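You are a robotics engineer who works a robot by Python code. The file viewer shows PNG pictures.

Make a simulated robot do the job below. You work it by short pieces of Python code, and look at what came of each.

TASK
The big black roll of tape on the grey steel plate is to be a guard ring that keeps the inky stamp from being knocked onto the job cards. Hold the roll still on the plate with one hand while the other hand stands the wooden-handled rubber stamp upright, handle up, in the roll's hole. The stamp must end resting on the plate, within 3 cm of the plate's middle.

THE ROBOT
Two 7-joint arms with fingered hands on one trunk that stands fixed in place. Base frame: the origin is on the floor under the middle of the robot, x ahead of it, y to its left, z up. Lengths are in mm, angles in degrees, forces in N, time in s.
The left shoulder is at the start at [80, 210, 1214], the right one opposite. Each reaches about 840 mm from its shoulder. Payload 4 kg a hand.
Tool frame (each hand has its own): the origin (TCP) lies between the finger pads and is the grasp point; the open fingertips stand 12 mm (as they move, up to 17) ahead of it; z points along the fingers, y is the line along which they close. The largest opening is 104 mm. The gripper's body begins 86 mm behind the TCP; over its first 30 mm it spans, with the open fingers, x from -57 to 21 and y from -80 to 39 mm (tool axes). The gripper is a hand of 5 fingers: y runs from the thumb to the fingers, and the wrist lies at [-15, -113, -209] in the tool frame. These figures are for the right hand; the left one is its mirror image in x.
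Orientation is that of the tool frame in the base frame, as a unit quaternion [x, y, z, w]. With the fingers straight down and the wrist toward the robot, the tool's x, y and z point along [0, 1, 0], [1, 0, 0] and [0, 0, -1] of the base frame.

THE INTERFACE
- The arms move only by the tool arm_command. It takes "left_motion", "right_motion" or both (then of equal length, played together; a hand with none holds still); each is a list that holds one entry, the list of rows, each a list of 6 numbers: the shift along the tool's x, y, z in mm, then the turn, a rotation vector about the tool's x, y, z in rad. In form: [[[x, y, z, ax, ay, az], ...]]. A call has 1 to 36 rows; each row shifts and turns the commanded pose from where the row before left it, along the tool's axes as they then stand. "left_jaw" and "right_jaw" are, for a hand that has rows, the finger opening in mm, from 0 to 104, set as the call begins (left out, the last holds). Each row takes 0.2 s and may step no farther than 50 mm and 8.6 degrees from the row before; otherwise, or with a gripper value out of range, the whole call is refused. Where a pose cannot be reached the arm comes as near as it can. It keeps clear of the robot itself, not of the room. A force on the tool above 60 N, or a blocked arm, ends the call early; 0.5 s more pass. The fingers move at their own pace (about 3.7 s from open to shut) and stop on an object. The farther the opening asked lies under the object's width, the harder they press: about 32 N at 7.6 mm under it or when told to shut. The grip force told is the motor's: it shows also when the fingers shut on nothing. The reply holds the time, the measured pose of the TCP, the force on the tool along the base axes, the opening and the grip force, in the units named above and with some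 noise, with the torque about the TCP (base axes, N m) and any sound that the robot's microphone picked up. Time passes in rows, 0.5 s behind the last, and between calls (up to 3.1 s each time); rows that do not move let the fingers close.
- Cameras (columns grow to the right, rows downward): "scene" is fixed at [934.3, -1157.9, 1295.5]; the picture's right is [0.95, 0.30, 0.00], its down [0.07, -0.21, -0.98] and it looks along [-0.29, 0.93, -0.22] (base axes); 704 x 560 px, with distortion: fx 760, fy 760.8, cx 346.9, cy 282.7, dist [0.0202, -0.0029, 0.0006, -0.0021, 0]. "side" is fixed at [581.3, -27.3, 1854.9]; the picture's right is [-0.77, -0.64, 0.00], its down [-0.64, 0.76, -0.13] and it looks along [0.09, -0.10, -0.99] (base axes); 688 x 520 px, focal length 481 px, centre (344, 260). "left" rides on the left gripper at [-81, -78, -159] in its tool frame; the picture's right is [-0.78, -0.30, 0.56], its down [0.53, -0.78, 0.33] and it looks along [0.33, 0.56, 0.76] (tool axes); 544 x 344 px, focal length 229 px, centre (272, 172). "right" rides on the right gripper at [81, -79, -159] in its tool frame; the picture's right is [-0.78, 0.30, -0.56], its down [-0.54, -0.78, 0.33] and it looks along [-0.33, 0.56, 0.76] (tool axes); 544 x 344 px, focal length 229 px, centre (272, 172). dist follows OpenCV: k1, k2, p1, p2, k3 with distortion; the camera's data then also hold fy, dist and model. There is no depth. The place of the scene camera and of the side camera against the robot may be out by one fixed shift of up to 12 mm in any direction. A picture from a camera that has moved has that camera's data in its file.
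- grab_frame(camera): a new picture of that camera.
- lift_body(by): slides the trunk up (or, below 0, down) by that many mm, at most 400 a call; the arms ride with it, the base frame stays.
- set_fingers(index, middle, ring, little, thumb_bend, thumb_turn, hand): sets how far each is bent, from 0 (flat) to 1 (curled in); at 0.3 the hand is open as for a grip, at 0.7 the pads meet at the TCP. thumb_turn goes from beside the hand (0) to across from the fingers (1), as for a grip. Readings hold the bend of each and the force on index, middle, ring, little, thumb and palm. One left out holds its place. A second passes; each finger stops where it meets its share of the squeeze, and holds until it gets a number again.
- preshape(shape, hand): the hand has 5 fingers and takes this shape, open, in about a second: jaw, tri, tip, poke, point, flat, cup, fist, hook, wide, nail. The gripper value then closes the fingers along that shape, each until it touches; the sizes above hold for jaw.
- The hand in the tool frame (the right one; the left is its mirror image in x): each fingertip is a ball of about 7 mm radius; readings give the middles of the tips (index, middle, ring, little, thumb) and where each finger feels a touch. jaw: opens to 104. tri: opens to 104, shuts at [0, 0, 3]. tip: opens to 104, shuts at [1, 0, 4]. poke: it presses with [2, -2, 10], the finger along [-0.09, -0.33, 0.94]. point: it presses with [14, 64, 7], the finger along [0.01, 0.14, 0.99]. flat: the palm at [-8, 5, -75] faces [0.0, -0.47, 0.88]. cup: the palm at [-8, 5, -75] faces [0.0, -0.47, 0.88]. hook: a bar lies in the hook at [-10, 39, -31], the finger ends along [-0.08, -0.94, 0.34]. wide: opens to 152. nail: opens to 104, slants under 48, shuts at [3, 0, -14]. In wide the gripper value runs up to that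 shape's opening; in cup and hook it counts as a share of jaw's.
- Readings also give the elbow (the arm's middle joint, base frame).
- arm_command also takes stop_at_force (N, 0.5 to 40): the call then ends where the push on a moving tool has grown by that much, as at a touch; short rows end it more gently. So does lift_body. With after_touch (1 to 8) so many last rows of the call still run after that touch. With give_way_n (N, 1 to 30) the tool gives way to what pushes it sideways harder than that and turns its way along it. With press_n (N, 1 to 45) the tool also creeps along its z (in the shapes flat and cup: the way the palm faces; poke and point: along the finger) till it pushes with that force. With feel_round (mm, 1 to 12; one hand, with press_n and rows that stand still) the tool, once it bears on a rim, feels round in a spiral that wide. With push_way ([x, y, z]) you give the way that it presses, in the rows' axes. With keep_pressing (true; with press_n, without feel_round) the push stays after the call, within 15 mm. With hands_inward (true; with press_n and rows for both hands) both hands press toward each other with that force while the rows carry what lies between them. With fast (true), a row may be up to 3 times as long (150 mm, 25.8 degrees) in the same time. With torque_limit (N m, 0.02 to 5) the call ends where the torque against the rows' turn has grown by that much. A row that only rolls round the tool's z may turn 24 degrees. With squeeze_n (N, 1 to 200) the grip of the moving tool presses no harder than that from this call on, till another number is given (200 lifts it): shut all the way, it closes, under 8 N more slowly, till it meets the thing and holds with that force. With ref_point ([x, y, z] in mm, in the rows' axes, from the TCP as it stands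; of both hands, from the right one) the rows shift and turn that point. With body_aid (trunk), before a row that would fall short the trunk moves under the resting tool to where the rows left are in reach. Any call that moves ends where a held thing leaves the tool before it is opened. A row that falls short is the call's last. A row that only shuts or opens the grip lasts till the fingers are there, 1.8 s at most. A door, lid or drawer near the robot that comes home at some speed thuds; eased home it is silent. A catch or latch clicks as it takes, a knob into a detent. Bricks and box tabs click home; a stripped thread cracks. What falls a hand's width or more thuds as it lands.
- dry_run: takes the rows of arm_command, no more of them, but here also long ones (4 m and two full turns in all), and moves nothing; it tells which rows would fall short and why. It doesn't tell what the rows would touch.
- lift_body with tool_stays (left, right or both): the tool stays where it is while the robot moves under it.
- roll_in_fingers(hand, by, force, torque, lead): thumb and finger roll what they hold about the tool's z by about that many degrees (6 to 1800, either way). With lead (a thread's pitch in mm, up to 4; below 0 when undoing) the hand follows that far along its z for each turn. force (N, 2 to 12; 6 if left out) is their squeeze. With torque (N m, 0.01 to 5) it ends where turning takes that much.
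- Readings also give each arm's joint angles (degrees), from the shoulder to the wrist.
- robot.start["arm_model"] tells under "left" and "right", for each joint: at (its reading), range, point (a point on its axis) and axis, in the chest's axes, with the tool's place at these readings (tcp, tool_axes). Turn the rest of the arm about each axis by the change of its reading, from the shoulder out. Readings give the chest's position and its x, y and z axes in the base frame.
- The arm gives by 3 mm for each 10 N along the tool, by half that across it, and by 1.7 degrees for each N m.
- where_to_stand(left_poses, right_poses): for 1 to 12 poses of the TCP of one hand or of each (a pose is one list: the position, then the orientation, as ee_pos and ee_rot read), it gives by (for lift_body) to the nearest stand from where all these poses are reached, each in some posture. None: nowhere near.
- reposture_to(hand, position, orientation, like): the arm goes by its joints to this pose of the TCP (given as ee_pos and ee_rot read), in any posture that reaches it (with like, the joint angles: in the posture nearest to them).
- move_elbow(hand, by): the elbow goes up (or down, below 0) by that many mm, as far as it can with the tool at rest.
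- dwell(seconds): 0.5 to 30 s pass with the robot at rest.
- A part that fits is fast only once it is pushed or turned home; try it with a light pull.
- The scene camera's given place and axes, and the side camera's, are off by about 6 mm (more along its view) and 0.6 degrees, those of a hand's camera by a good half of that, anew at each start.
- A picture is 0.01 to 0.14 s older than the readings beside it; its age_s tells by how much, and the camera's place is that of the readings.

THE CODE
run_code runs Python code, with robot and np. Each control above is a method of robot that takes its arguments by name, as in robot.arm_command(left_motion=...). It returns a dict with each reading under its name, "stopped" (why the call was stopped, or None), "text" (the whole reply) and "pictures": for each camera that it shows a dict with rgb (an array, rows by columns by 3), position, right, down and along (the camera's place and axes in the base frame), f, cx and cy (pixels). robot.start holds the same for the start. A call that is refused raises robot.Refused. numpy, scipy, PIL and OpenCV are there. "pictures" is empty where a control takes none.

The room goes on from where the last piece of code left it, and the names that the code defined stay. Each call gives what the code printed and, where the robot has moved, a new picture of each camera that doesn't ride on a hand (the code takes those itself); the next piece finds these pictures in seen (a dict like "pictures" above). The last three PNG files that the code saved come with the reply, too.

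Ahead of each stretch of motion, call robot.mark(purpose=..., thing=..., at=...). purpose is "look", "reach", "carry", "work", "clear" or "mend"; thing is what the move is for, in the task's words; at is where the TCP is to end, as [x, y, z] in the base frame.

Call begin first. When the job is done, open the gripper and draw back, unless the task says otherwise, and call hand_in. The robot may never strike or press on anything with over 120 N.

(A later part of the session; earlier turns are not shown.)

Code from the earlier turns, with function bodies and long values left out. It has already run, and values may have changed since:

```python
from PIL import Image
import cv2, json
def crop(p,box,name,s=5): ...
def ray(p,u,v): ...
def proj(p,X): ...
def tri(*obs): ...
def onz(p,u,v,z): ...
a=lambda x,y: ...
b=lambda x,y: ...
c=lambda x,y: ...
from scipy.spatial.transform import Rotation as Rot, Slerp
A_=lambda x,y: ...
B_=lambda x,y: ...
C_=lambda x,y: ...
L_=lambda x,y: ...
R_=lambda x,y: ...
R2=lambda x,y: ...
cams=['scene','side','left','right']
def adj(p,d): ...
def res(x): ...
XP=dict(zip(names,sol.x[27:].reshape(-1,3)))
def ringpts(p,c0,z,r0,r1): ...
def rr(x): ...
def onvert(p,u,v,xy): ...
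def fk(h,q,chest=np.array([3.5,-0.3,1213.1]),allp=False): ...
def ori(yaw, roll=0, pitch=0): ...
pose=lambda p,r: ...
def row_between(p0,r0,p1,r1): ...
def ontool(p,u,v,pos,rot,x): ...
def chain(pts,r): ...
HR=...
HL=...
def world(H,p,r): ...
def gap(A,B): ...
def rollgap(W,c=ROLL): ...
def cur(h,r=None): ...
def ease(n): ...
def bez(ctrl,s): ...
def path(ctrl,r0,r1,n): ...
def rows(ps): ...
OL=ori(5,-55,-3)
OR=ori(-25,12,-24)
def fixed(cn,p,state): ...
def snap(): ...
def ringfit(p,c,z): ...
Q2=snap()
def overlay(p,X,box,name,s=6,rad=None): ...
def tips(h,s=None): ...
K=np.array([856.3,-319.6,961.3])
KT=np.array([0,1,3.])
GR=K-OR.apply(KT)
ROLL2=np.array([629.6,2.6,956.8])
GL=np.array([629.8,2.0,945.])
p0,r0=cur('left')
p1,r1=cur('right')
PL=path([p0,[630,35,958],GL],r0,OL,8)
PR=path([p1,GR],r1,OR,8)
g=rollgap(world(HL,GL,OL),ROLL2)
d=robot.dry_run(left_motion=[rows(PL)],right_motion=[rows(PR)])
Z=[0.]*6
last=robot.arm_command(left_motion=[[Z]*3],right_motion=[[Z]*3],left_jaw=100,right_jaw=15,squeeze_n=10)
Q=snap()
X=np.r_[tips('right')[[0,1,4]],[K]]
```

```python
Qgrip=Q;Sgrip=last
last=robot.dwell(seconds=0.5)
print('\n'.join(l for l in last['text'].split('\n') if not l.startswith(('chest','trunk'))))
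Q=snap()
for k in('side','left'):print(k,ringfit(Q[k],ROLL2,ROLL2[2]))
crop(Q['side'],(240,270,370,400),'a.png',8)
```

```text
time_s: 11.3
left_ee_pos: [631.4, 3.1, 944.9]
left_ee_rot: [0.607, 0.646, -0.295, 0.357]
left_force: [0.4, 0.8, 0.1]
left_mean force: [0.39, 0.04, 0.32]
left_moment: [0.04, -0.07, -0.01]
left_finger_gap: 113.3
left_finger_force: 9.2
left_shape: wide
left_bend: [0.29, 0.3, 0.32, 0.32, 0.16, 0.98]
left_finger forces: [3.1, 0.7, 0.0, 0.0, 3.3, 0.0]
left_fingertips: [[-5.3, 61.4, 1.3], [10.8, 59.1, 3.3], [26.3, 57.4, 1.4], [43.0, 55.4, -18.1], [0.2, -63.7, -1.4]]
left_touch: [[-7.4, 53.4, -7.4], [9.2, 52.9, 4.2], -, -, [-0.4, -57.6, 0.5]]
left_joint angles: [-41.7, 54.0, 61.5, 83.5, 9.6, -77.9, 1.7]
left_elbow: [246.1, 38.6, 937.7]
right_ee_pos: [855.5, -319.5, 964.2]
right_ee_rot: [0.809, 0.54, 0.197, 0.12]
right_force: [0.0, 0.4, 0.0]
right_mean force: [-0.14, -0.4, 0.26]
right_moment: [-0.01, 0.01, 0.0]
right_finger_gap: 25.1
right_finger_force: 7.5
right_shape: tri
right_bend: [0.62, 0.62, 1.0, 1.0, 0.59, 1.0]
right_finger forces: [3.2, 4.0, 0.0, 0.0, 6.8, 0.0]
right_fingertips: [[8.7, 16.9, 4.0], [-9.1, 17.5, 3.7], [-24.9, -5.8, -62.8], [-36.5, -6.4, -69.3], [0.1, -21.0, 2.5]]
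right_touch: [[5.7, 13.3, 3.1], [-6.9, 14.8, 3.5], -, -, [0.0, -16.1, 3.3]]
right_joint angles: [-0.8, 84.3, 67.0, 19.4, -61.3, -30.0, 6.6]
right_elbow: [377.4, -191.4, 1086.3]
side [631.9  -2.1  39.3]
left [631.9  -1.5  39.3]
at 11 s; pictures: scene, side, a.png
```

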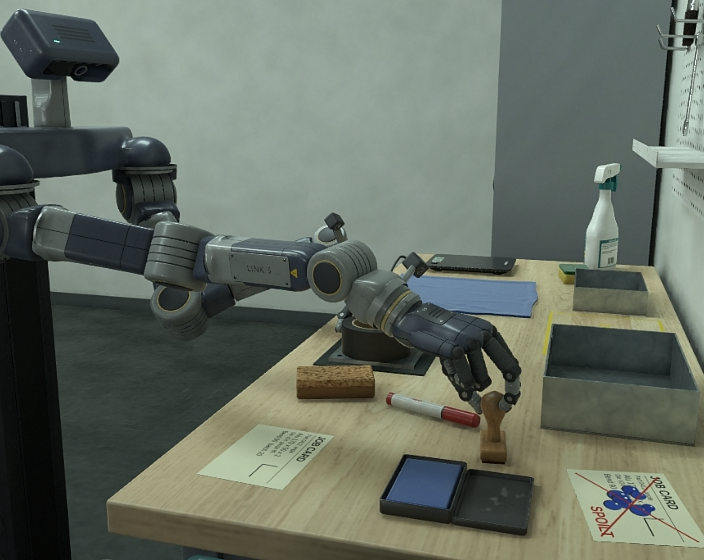

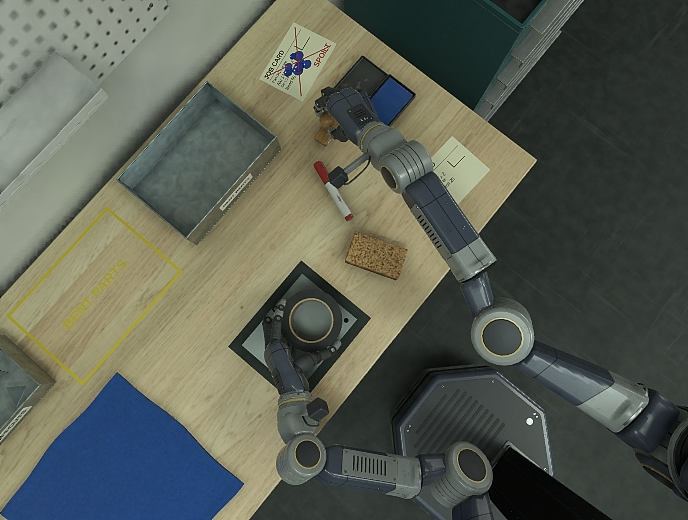

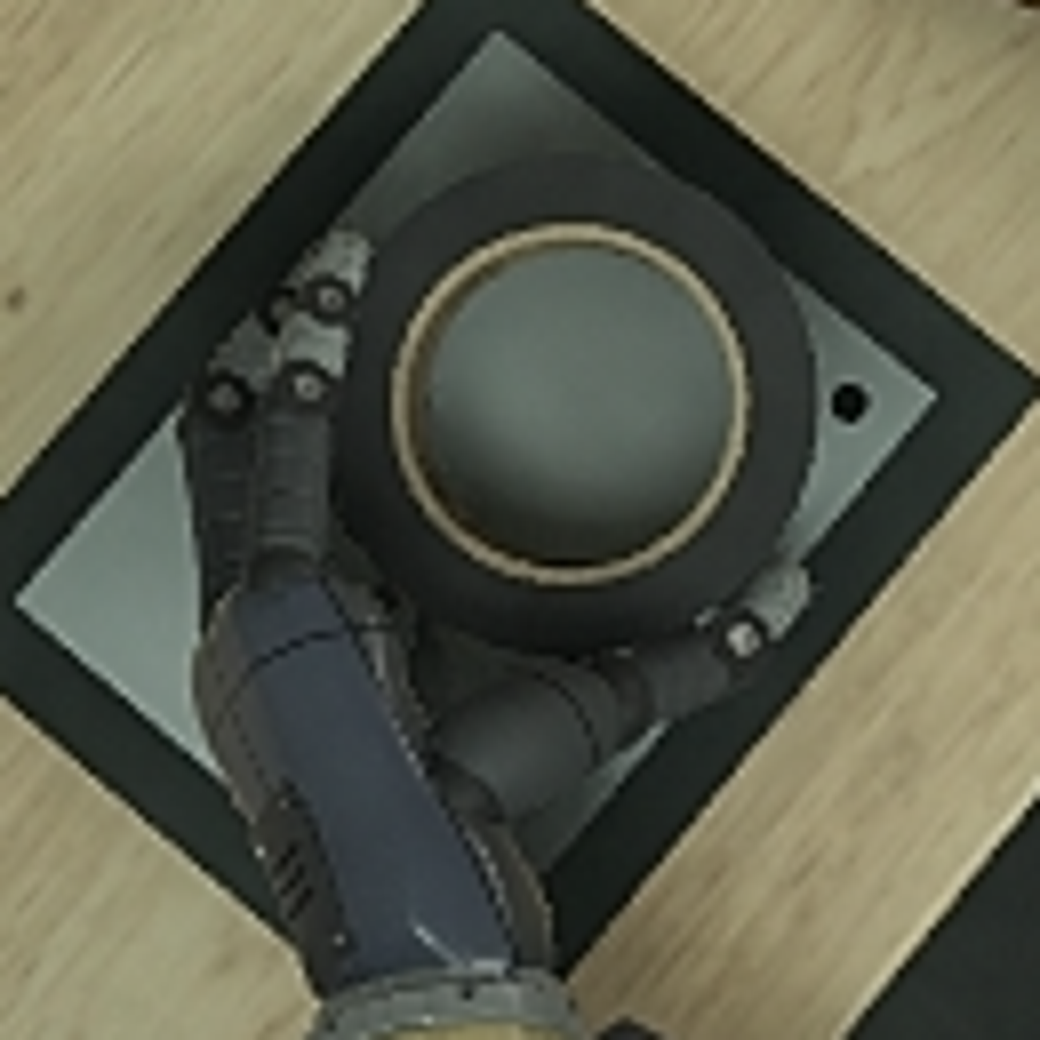

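```python
MID=np.array([637.0,31.4])
p0,r0=cur('left');p1,r1=cur('right')
KT=r1.inv().apply(K+[0.5,-0.5,0.2]-p1);BT=r1.inv().apply(np.array([K[0]+1.2,K[1]-0.6,900.3])-p1);print(KT,BT)
r_grip=r1
OP=Rot.from_euler('z',35,degrees=True)*r1
hover=np.r_[MID,957+18]-OP.apply(BT);print(hover)
N=18
PL=path([p0,p0+[5.1,33.2,0]],r0,r0,9);PL+= [PL[-1]]*(N-9)
sl=Slerp([0,1],Rot.concatenate([r1,OP]))
t=np.linspace(0,1,N+1);ss=0.15*t+0.85*(3*t**2-2*t**3)
PR=[(bez([p1,[848,-319,1065],[680,-80,1055],hover],s),sl(np.clip((s-.08)/.92,0,1))) for s in ss]
rl,rr2=rows(PL),rows(PR)
d=robot.dry_run(left_motion=[rl+[Z]],right_motion=[rr2+[row_between(hover,OP,hover-[0,0,68],OP)]]);print(d['text'])
print([round(gap(world(HL,*a),world(HR,*b))) for a,b in zip(PL,PR)],gap(world(HL,*PL[-1]),world(HR,hover-[0,0,66],OP)))
def show(r):print('\n'.join(l for l in r['text'].split('\n') if not l.startswith(('chest','trunk','left joints','right joints'))))
if d['text'].startswith('every row'):
    robot.mark(purpose="carry",thing="rubber stamp (right hand); the left hand slides the roll of tape back to the plate's middle",at=[float(x) for x in hover.round()])
    last=robot.arm_command(left_motion=[rl],right_motion=[rr2]);show(last)
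    Q=snap()
    for k in cams:print(k,ringfit(Q[k],MID,ROLL2[2]))
    crop(Q['right'],(140,130,380,344),'a.png',5);crop(Q['scene'],(300,210,470,380),'b.png',6);crop(Q['left'],(170,60,500,344),'c.png',4)
```

```text
[-0.62372344  0.20820983  2.98456324] [-12.06274995 -24.09531267  57.97935814]
[ 634.96019241   30.82625356 1038.9       ]
every row is in reach
left fingertips at the last pose, as now bent (base frame): [[697.0, 38.0, 952.0], [695.0, 46.0, 936.0], [692.0, 57.0, 924.0], [688.0, 81.0, 922.0], [572.0, 32.0, 941.0]]
right fingertips at the last pose, as now bent (base frame): [[648.0, 43.0, 976.0], [654.0, 26.0, 973.0], [612.0, -11.0, 1020.0], [613.0, -24.0, 1023.0], [616.0, 28.0, 960.0]]
[235, 239, 245, 251, 258, 262, 262, 259, 245, 216, 184, 153, 126, 105, 85, 69, 59, 52, 49] 18.137675761012275
time_s: 17.2
left_ee_pos: [634.5, 37.3, 945.2]
left_ee_rot: [0.608, 0.645, -0.295, 0.357]
left_force: [-1.1, -1.2, 3.7]
left_moment: [-0.01, -0.04, -0.03]
left_finger_gap: 107.6
left_finger_force: 10.7
left_shape: wide
left_bend: [0.29, 0.31, 0.32, 0.35, 0.38, 0.97]
left_finger forces: [7.3, 2.8, 0.0, 0.0, 9.3, 0.1]
left_fingertips: [[-6.4, 60.6, 1.8], [9.6, 58.0, 3.7], [26.3, 57.4, 1.4], [43.7, 54.4, -17.0], [-1.3, -61.8, 0.2]]
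left_touch: [[-7.1, 53.8, -7.6], [9.9, 53.2, 5.2], -, -, [-2.6, -56.3, 1.9]]
left_joint angles: [-36.5, 54.6, 61.3, 82.4, 11.2, -81.4, -0.8]
left_elbow: [256.8, 52.0, 938.0]
right_ee_pos: [635.2, 29.4, 1040.9]
right_ee_rot: [0.608, 0.759, 0.226, 0.054]
right_force: [0.0, 0.1, -0.2]
right_moment: [0.01, 0.02, 0.03]
right_finger_gap: 23.4
right_finger_force: 10.0
right_shape: tri
right_bend: [0.62, 0.62, 1.0, 1.0, 0.59, 1.0]
right_finger forces: [3.7, 5.3, 0.0, 0.0, 9.1, 0.0]
right_fingertips: [[8.7, 16.9, 4.0], [-9.0, 17.7, 3.1], [-24.7, -5.5, -65.1], [-37.9, -4.7, -69.5], [0.1, -21.0, 2.5]]
right_touch: [[5.5, 12.5, 3.8], [-7.4, 13.7, 3.5], -, -, [-0.9, -16.3, 2.7]]
right_joint angles: [-34.3, 56.5, 18.7, 86.1, -9.9, -77.6, 2.0]
right_elbow: [272.6, -71.2, 941.7]
scene [635.7  30.9  39.4]
side [636.5  29.6  39. ]
left [636.7  30.4  38.7]
right [635.1  28.   39.3]
at 17 s; pictures: scene, side, a.png, b.png, c.png
```

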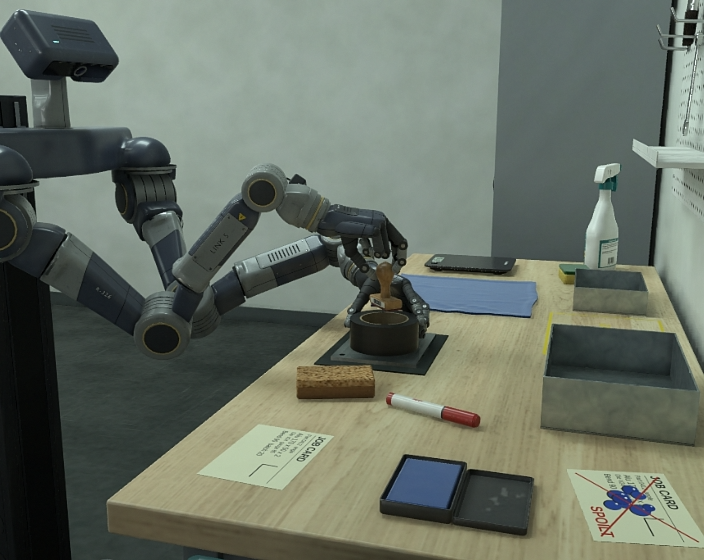

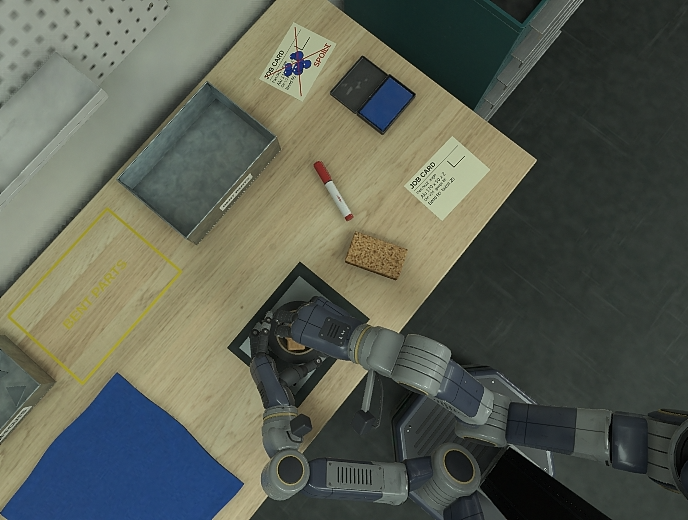

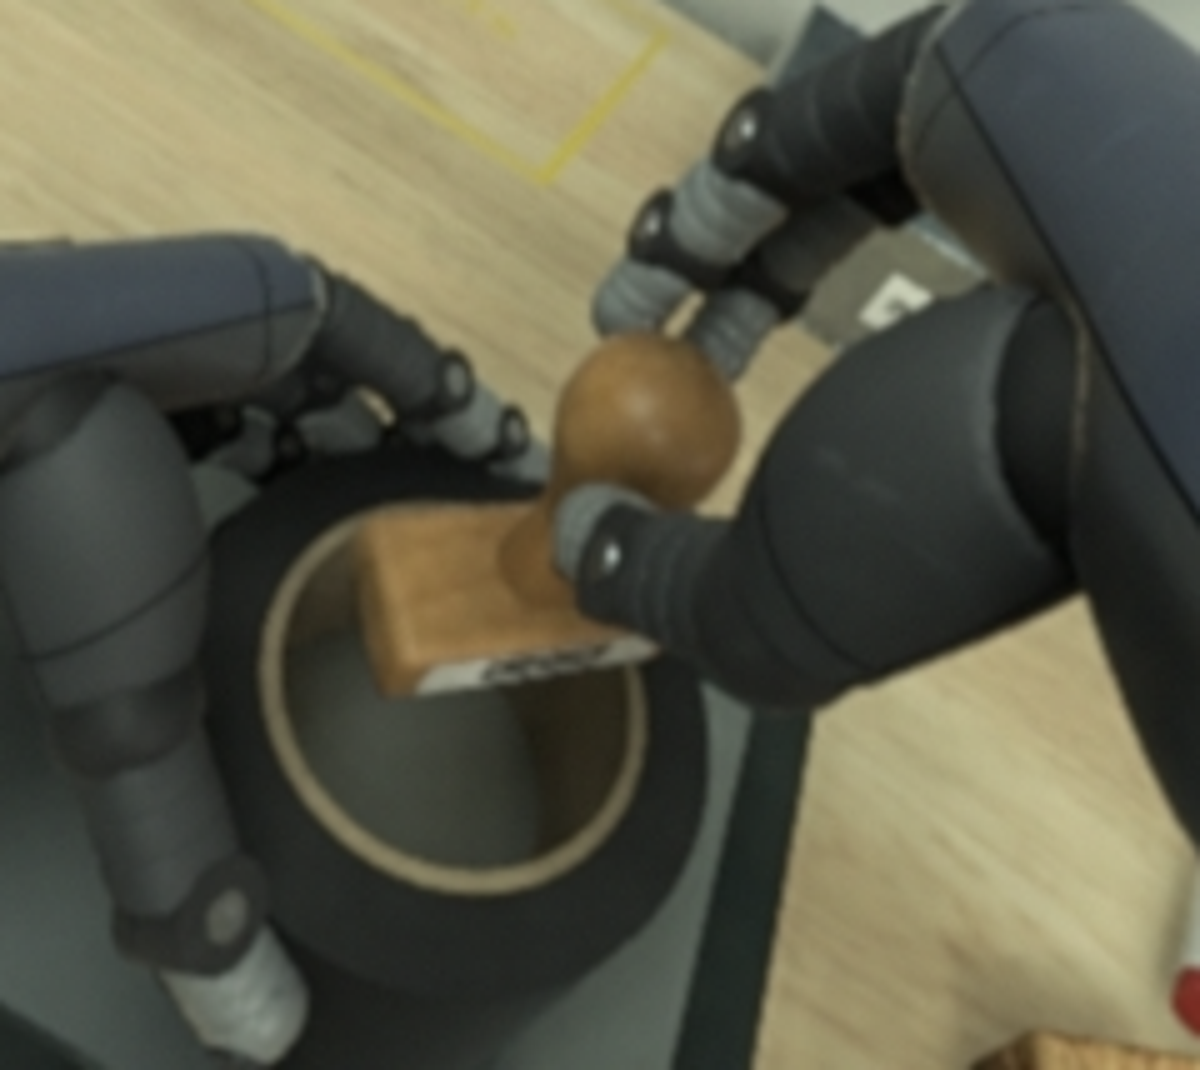

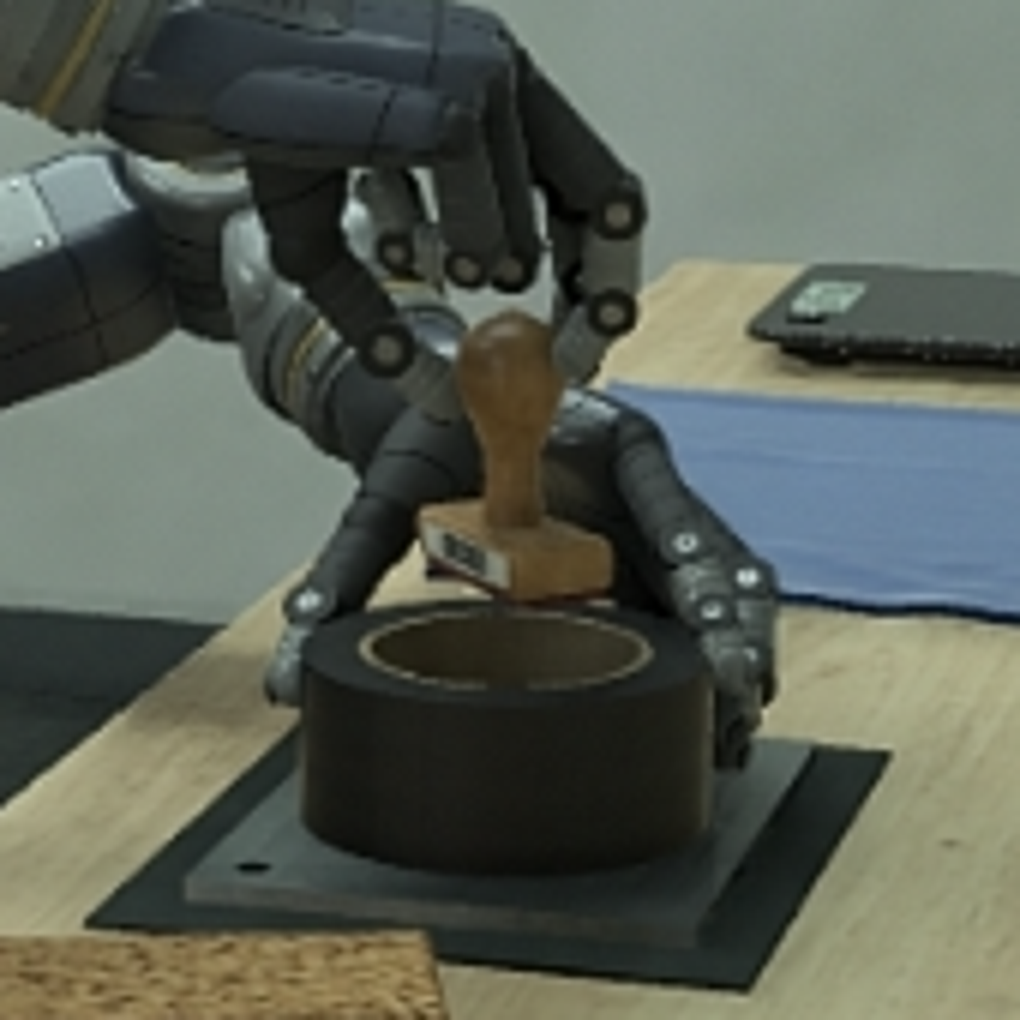

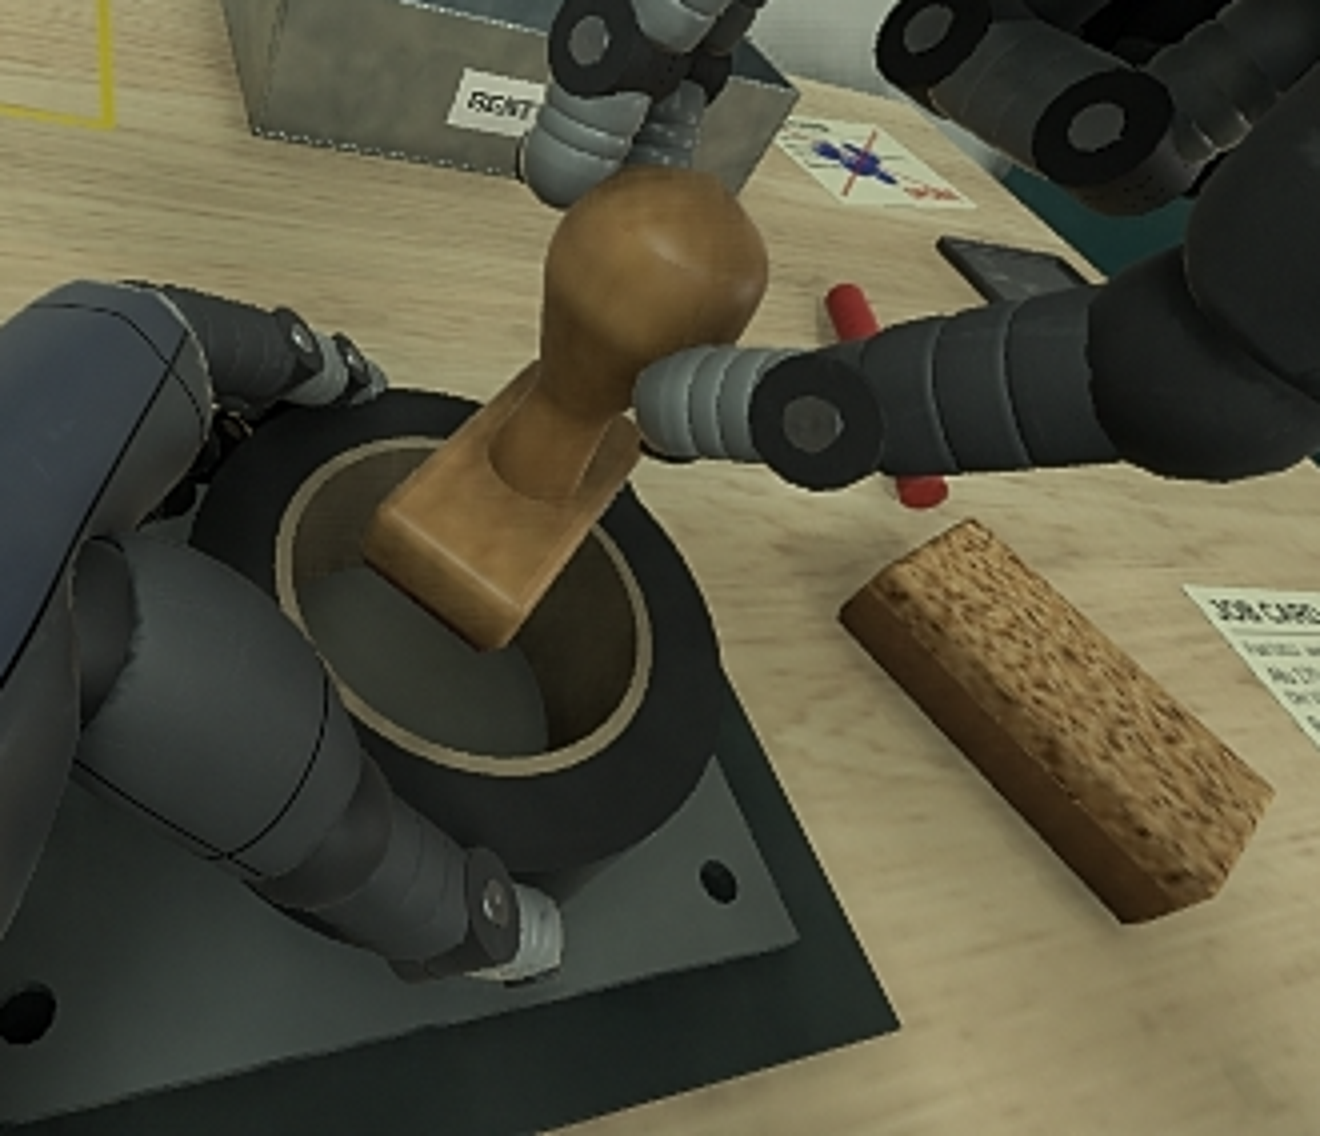

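```python
def box(c,R,l=60,w=28,z0=2.5,z1=17):
    C=np.array([[sx*w/2,sy*l/2,z] for z in(z0,z1) for sx,sy in((-1,-1),(1,-1),(1,1),(-1,1))]);W=R.apply(C)+c
    return [W[[0,1,2,3,0]],W[[4,5,6,7,4]]]+[W[[i,i+4]] for i in range(4)]+[R.apply([[0,0,0],[0,0,61.2]])+c]
def circ(c,r):t=np.linspace(0,2*np.pi,60);return np.c_[c[0]+r*np.cos(t),c[1]+r*np.sin(t),np.full(60,c[2])]
def lines(p,Ls,box_,name,s):
    im=np.array(Image.fromarray(p['rgb']).crop(box_).resize(((box_[2]-box_[0])*s,(box_[3]-box_[1])*s),Image.BICUBIC))
    for l in Ls:cv2.polylines(im,[((proj(p,l)-box_[:2])*s).round().astype(np.int32)],False,(0,255,0),1)
    Image.fromarray(im).save(name)
p1,r1=cur('right')
Rs=r1*r_grip.inv()*Rot.from_euler('z',6.5,degrees=True);Bc=p1+r1.apply(BT);print(Bc,Rs.as_euler('zyx',degrees=True))
Ls=box(Bc,Rs)+[circ([636.2,30,957],39.3),np.array([XP[n] for n in('pl_nr','pl_fr','pl_fl','pl_nl','pl_nr')])]
lines(Q['right'],Ls,(175,180,305,320),'a.png',8);lines(Q['scene'],Ls,(320,250,450,380),'b.png',8);lines(Q['left'],Ls,(220,90,400,310),'c.png',5)
```

```text
[637.30728628  30.24300539 977.00517481] [41.69662785 -0.06228194  0.23517003]
at 17 s; pictures: a.png, b.png, c.png
```

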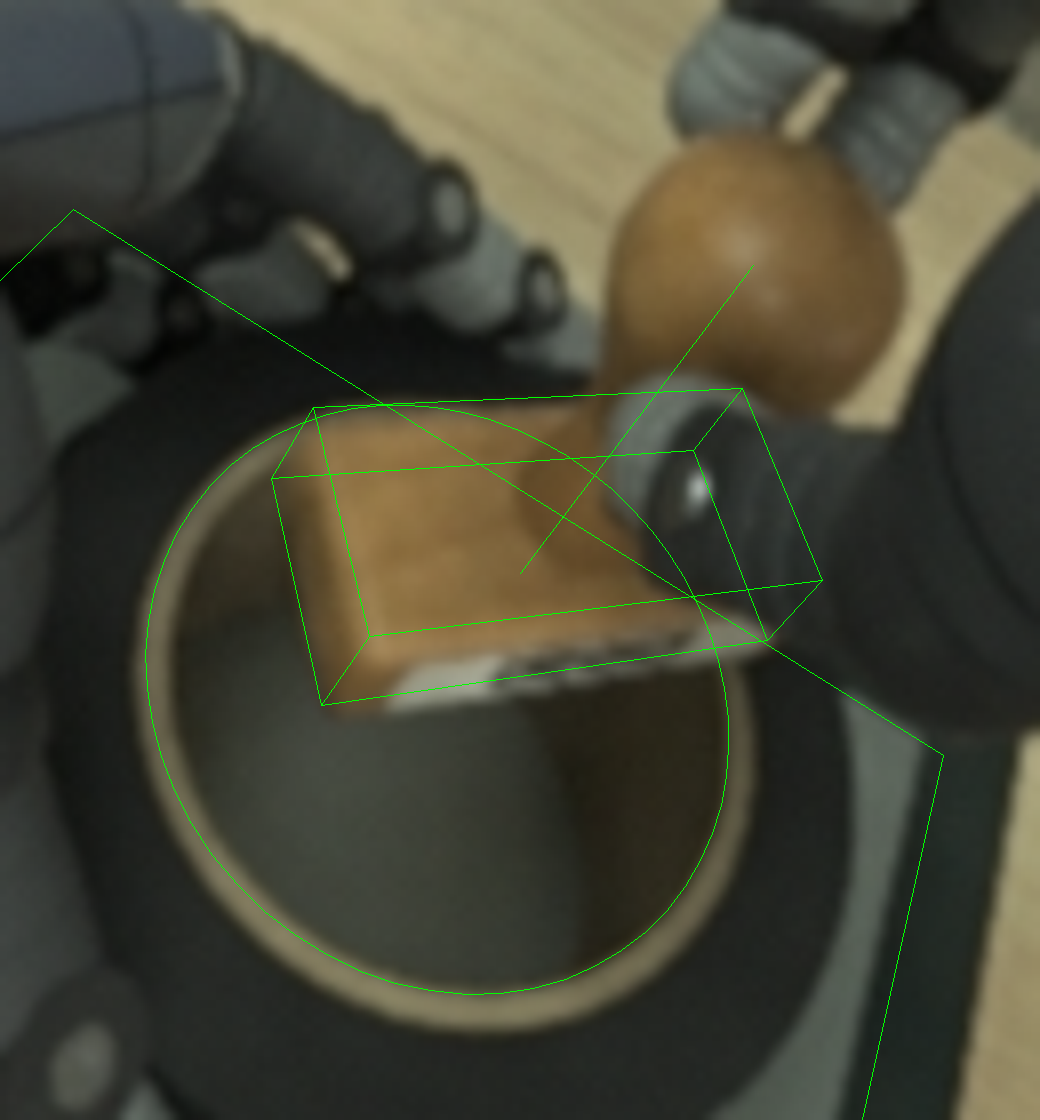

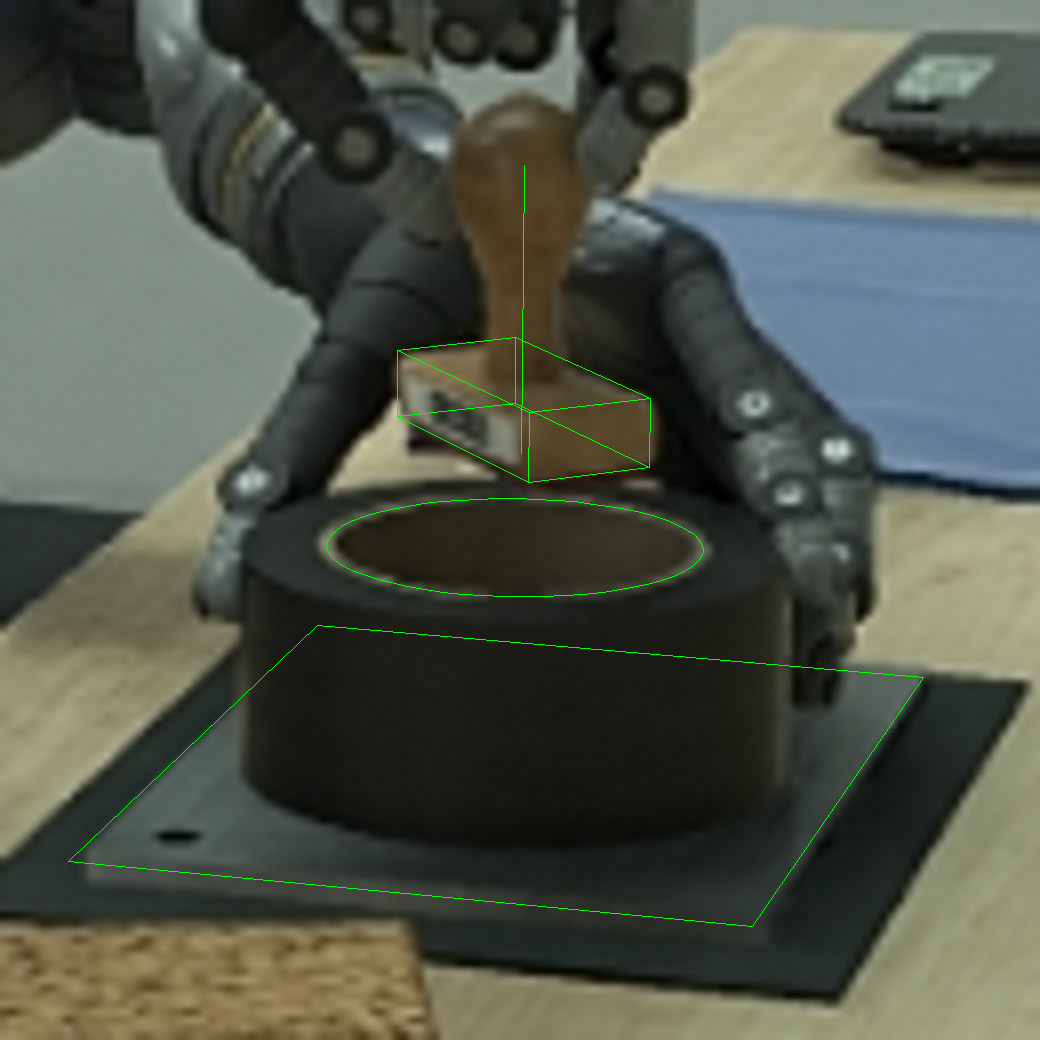

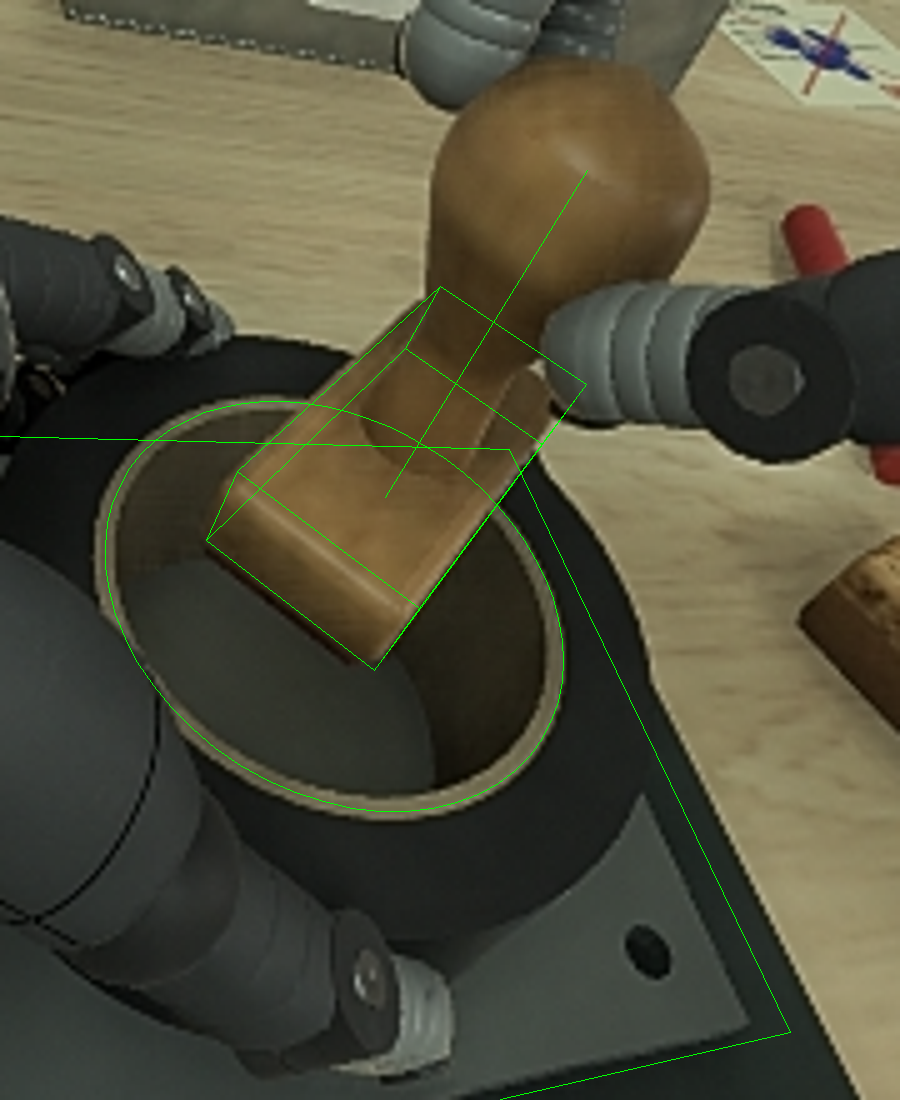

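```python
p1,r1=cur('right')
steps=[[-0.35,0,-5]]*2+[[0,0,-5]]*9+[[0,0,-4],[0,0,-2.5],[0,0,-1.5]]+[[0,0,-1]]*8
rw=[list(map(float,r1.inv().apply(s)))+[0,0,0] for s in steps]
robot.mark(purpose="carry",thing="rubber stamp",at=[634.5,29.5,974.5])
last=robot.arm_command(right_motion=[rw],stop_at_force=2.5);show(last)
Q=snap()
p1,r1=cur('right');Bc=p1+r1.apply(BT);print(Bc)
for k in('scene','left'):print(k,ringfit(Q[k],MID,ROLL2[2]))
crop(Q['right'],(140,130,380,344),'a.png',5);crop(Q['scene'],(300,220,470,390),'b.png',6);crop(Q['left'],(170,60,500,344),'c.png',4)
```

```text
time_s: 21.7
left_ee_pos: [634.9, 37.8, 945.5]
left_ee_rot: [0.607, 0.646, -0.295, 0.357]
left_force: [-0.2, -0.9, 2.5]
left_moment: [-0.01, -0.06, -0.04]
left_finger_gap: 107.6
left_finger_force: 10.0
left_shape: wide
left_bend: [0.29, 0.31, 0.32, 0.35, 0.38, 0.97]
left_finger forces: [7.6, 2.9, 0.0, 0.0, 9.5, 0.1]
left_fingertips: [[-5.4, 61.0, 1.7], [9.6, 58.0, 3.7], [26.3, 57.4, 1.4], [43.7, 54.4, -17.0], [0.1, -62.9, -0.2]]
left_touch: [[-6.1, 54.2, -6.5], [10.2, 52.7, 4.9], -, -, [-1.1, -57.3, 2.6]]
left_joint angles: [-36.6, 54.6, 61.2, 82.5, 11.1, -81.4, -0.6]
left_elbow: [262.6, 53.5, 943.8]
right_ee_pos: [632.4, 30.2, 972.5]
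right_ee_rot: [0.61, 0.758, 0.224, 0.055]
right_force: [0.2, 0.2, 0.0]
right_moment: [0.01, 0.01, 0.02]
right_finger_gap: 23.5
right_finger_force: 10.0
right_shape: tri
right_bend: [0.62, 0.62, 1.0, 1.0, 0.59, 1.0]
right_finger forces: [4.1, 5.3, 0.0, 0.0, 9.2, 0.0]
right_fingertips: [[8.7, 16.9, 4.0], [-9.4, 18.4, 3.9], [-24.7, -5.5, -65.1], [-37.9, -4.7, -69.5], [0.1, -21.0, 2.5]]
right_touch: [[5.8, 13.3, 3.4], [-7.1, 14.1, 3.4], -, -, [-0.8, -17.0, 2.8]]
right_joint angles: [-35.2, 46.5, 19.7, 87.3, -7.5, -69.1, 2.8]
right_elbow: [243.3, -90.2, 906.0]
stopped in row 20 (right hand): the force on the tool changed by as much as was asked; the commanded pose now lies on the row's line, as far along as the tool got
[634.40155857  30.80383884 908.59906775]
scene [635.7  30.8  39.6]
left [635.   30.9  39. ]
at 22 s; pictures: scene, side, a.png, b.png, c.png
```

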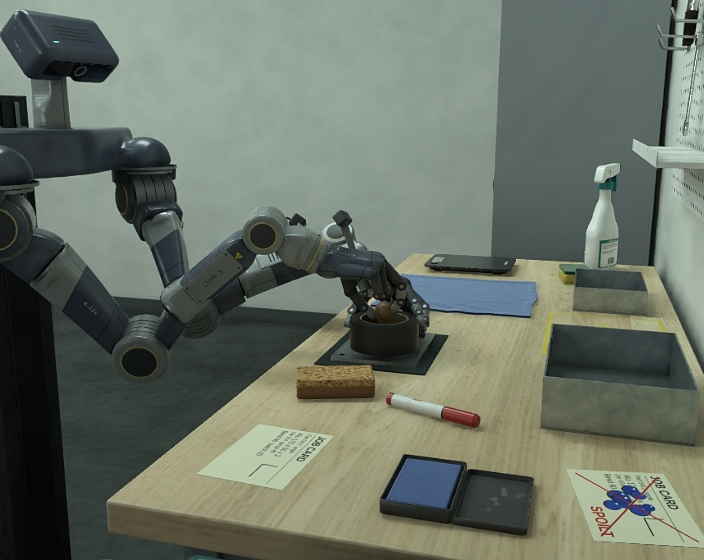

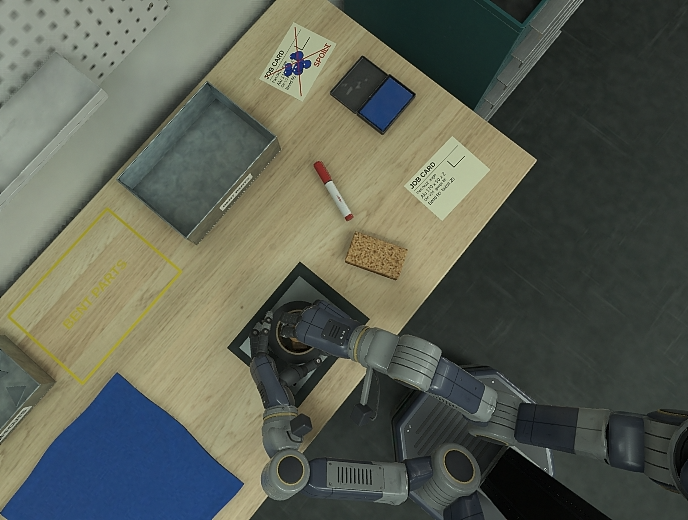

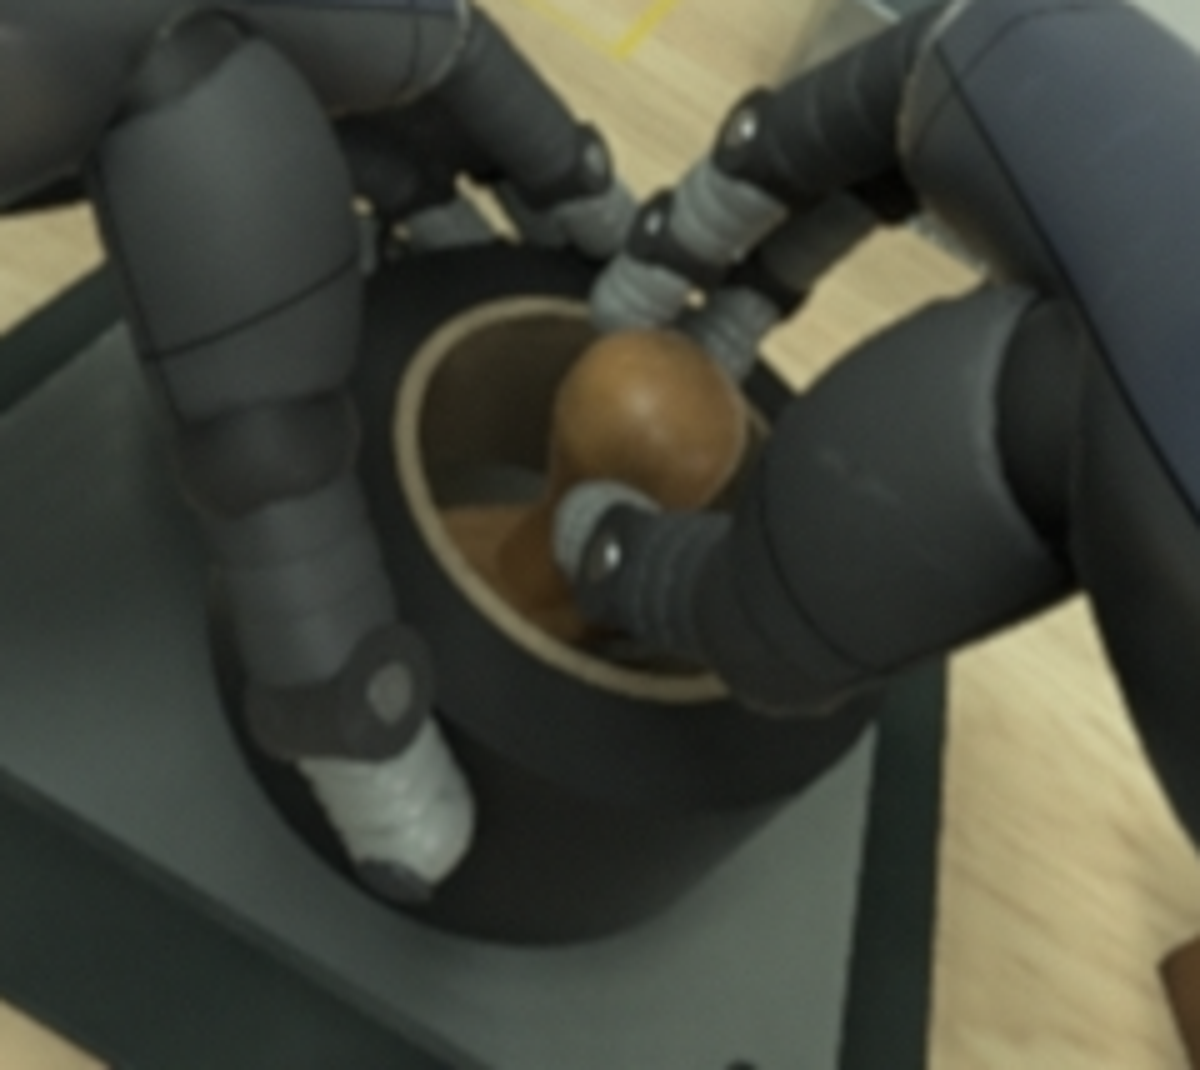

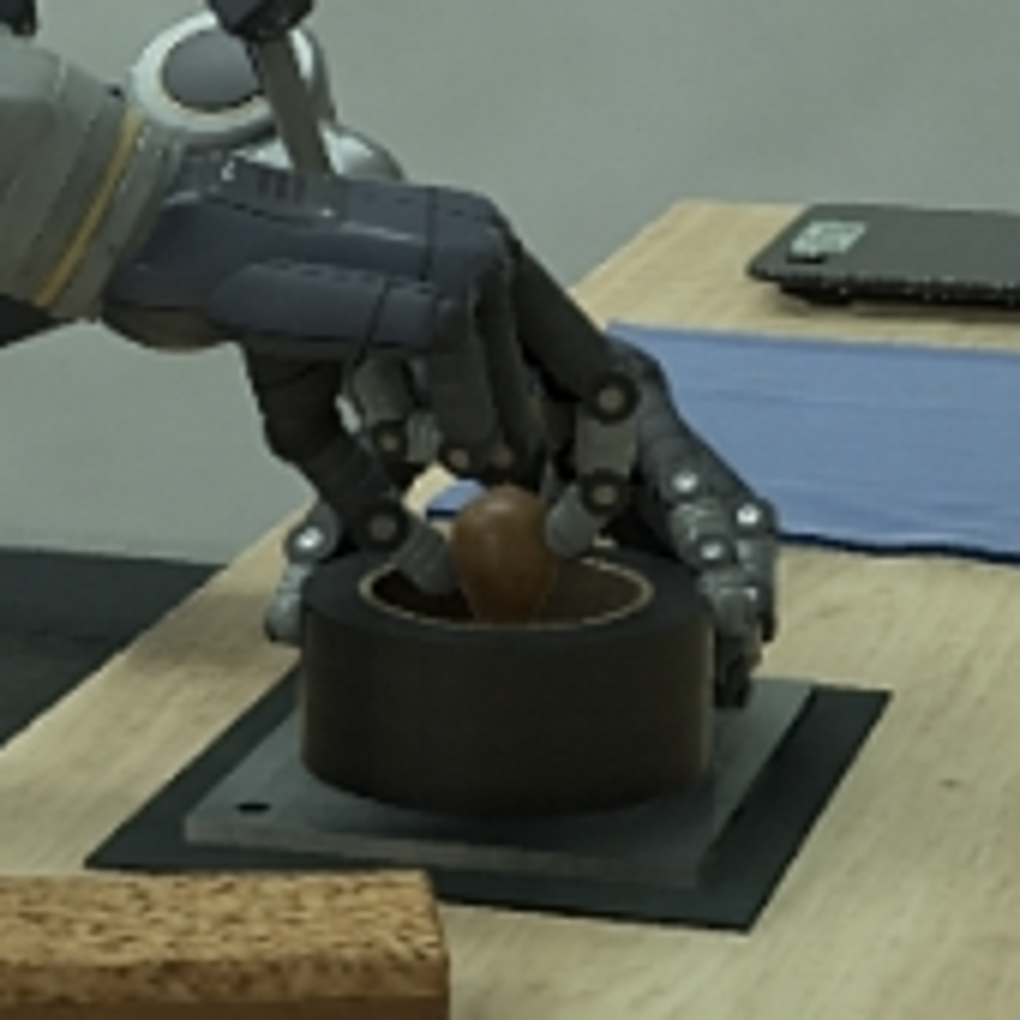

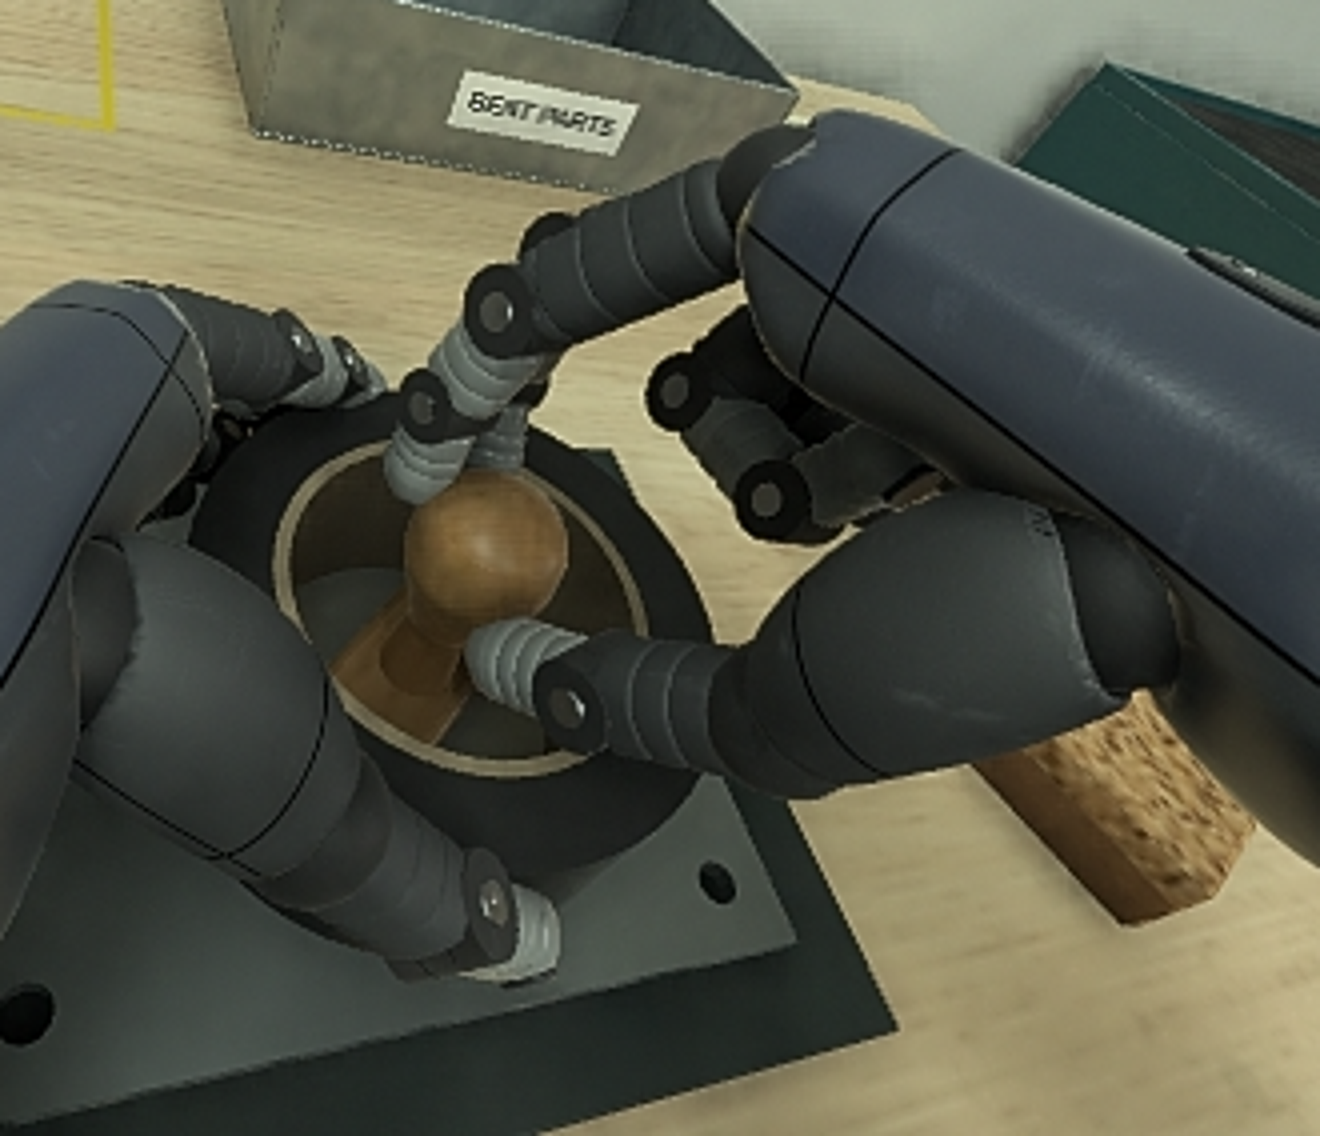

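```python
p1,r1=cur('right')
up=-r1.apply([0,0,1.])
a1=p1+up*30;end=np.array([560,-140,1080.])
PR=[(p1,r1)]*4+[(p1+up*s,r1) for s in(3,9,18,30)]
t=np.linspace(0,1,9)[1:];ss=0.55*t+0.45*(3*t**2-2*t**3)
rend=Rot.from_euler('z',-15,degrees=True)*r1;sl=Slerp([0,1],Rot.concatenate([r1,rend]))
PR+=[(bez([a1,a1+up*70,end],s),sl(min(s,1))) for s in ss]
rw=rows(PR)
d=robot.dry_run(right_motion=[rw]);print(d['text'])
if d['text'].startswith('every row'):
    robot.mark(purpose="clear",thing="rubber stamp",at=[560,-140,1080])
    last=robot.arm_command(right_motion=[rw],right_jaw=36);show(last)
    Q=snap()
    for k in('scene','side','left'):print(k,ringfit(Q[k],MID,ROLL2[2]))
    crop(Q['side'],(220,250,380,410),'a.png',6);crop(Q['scene'],(300,220,470,390),'b.png',6);crop(Q['left'],(170,60,500,344),'c.png',4)
```

```text
every row is in reach
right fingertips at the last pose, as now bent (base frame): [[579.0, -132.0, 1085.0], [580.0, -150.0, 1082.0], [530.0, -176.0, 1131.0], [528.0, -189.0, 1133.0], [544.0, -138.0, 1069.0]]
time_s: 25.9
left_ee_pos: [635.0, 37.7, 945.5]
left_ee_rot: [0.607, 0.646, -0.295, 0.357]
left_force: [-0.1, 0.2, 0.5]
left_moment: [0.01, -0.04, -0.04]
left_finger_gap: 107.7
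left_finger_force: 10.6
left_shape: wide
left_bend: [0.29, 0.31, 0.32, 0.35, 0.38, 0.97]
left_finger forces: [7.3, 3.1, 0.0, 0.0, 9.8, 0.0]
left_fingertips: [[-5.4, 61.0, 1.7], [10.9, 57.7, 3.2], [26.3, 57.4, 1.4], [43.7, 54.4, -17.0], [0.2, -62.1, 0.0]]
left_touch: [[-5.8, 54.0, -6.3], [10.4, 53.1, 5.2], -, -, [-0.5, -57.3, 1.7]]
left_joint angles: [-36.6, 54.6, 61.2, 82.5, 11.1, -81.4, -0.6]
left_elbow: [262.6, 53.5, 943.8]
right_ee_pos: [563.2, -141.3, 1080.4]
right_ee_rot: [0.702, 0.674, 0.213, 0.082]
right_force: [-0.4, 0.7, -0.9]
right_moment: [0.0, -0.01, 0.0]
right_finger_gap: 36.3
right_finger_force: 0.1
right_shape: tri
right_bend: [0.56, 0.57, 0.95, 0.96, 0.55, 1.0]
right_finger forces: [0.0, 0.0, 0.0, 0.0, 0.1, 0.0]
right_fingertips: [[8.6, 25.4, 4.5], [-8.2, 24.5, 3.8], [-25.3, -6.5, -55.0], [-36.2, -7.6, -62.0], [-0.3, -26.0, 2.5]]
right_joint angles: [-24.6, 56.0, 22.7, 111.0, -13.5, -100.0, -4.4]
right_elbow: [291.7, -107.6, 940.7]
scene [636.   30.6  39.5]
side [636.6  29.3  39.3]
left [636.   30.2  38.4]
at 26 s; pictures: scene, side, a.png, b.png, c.png
```

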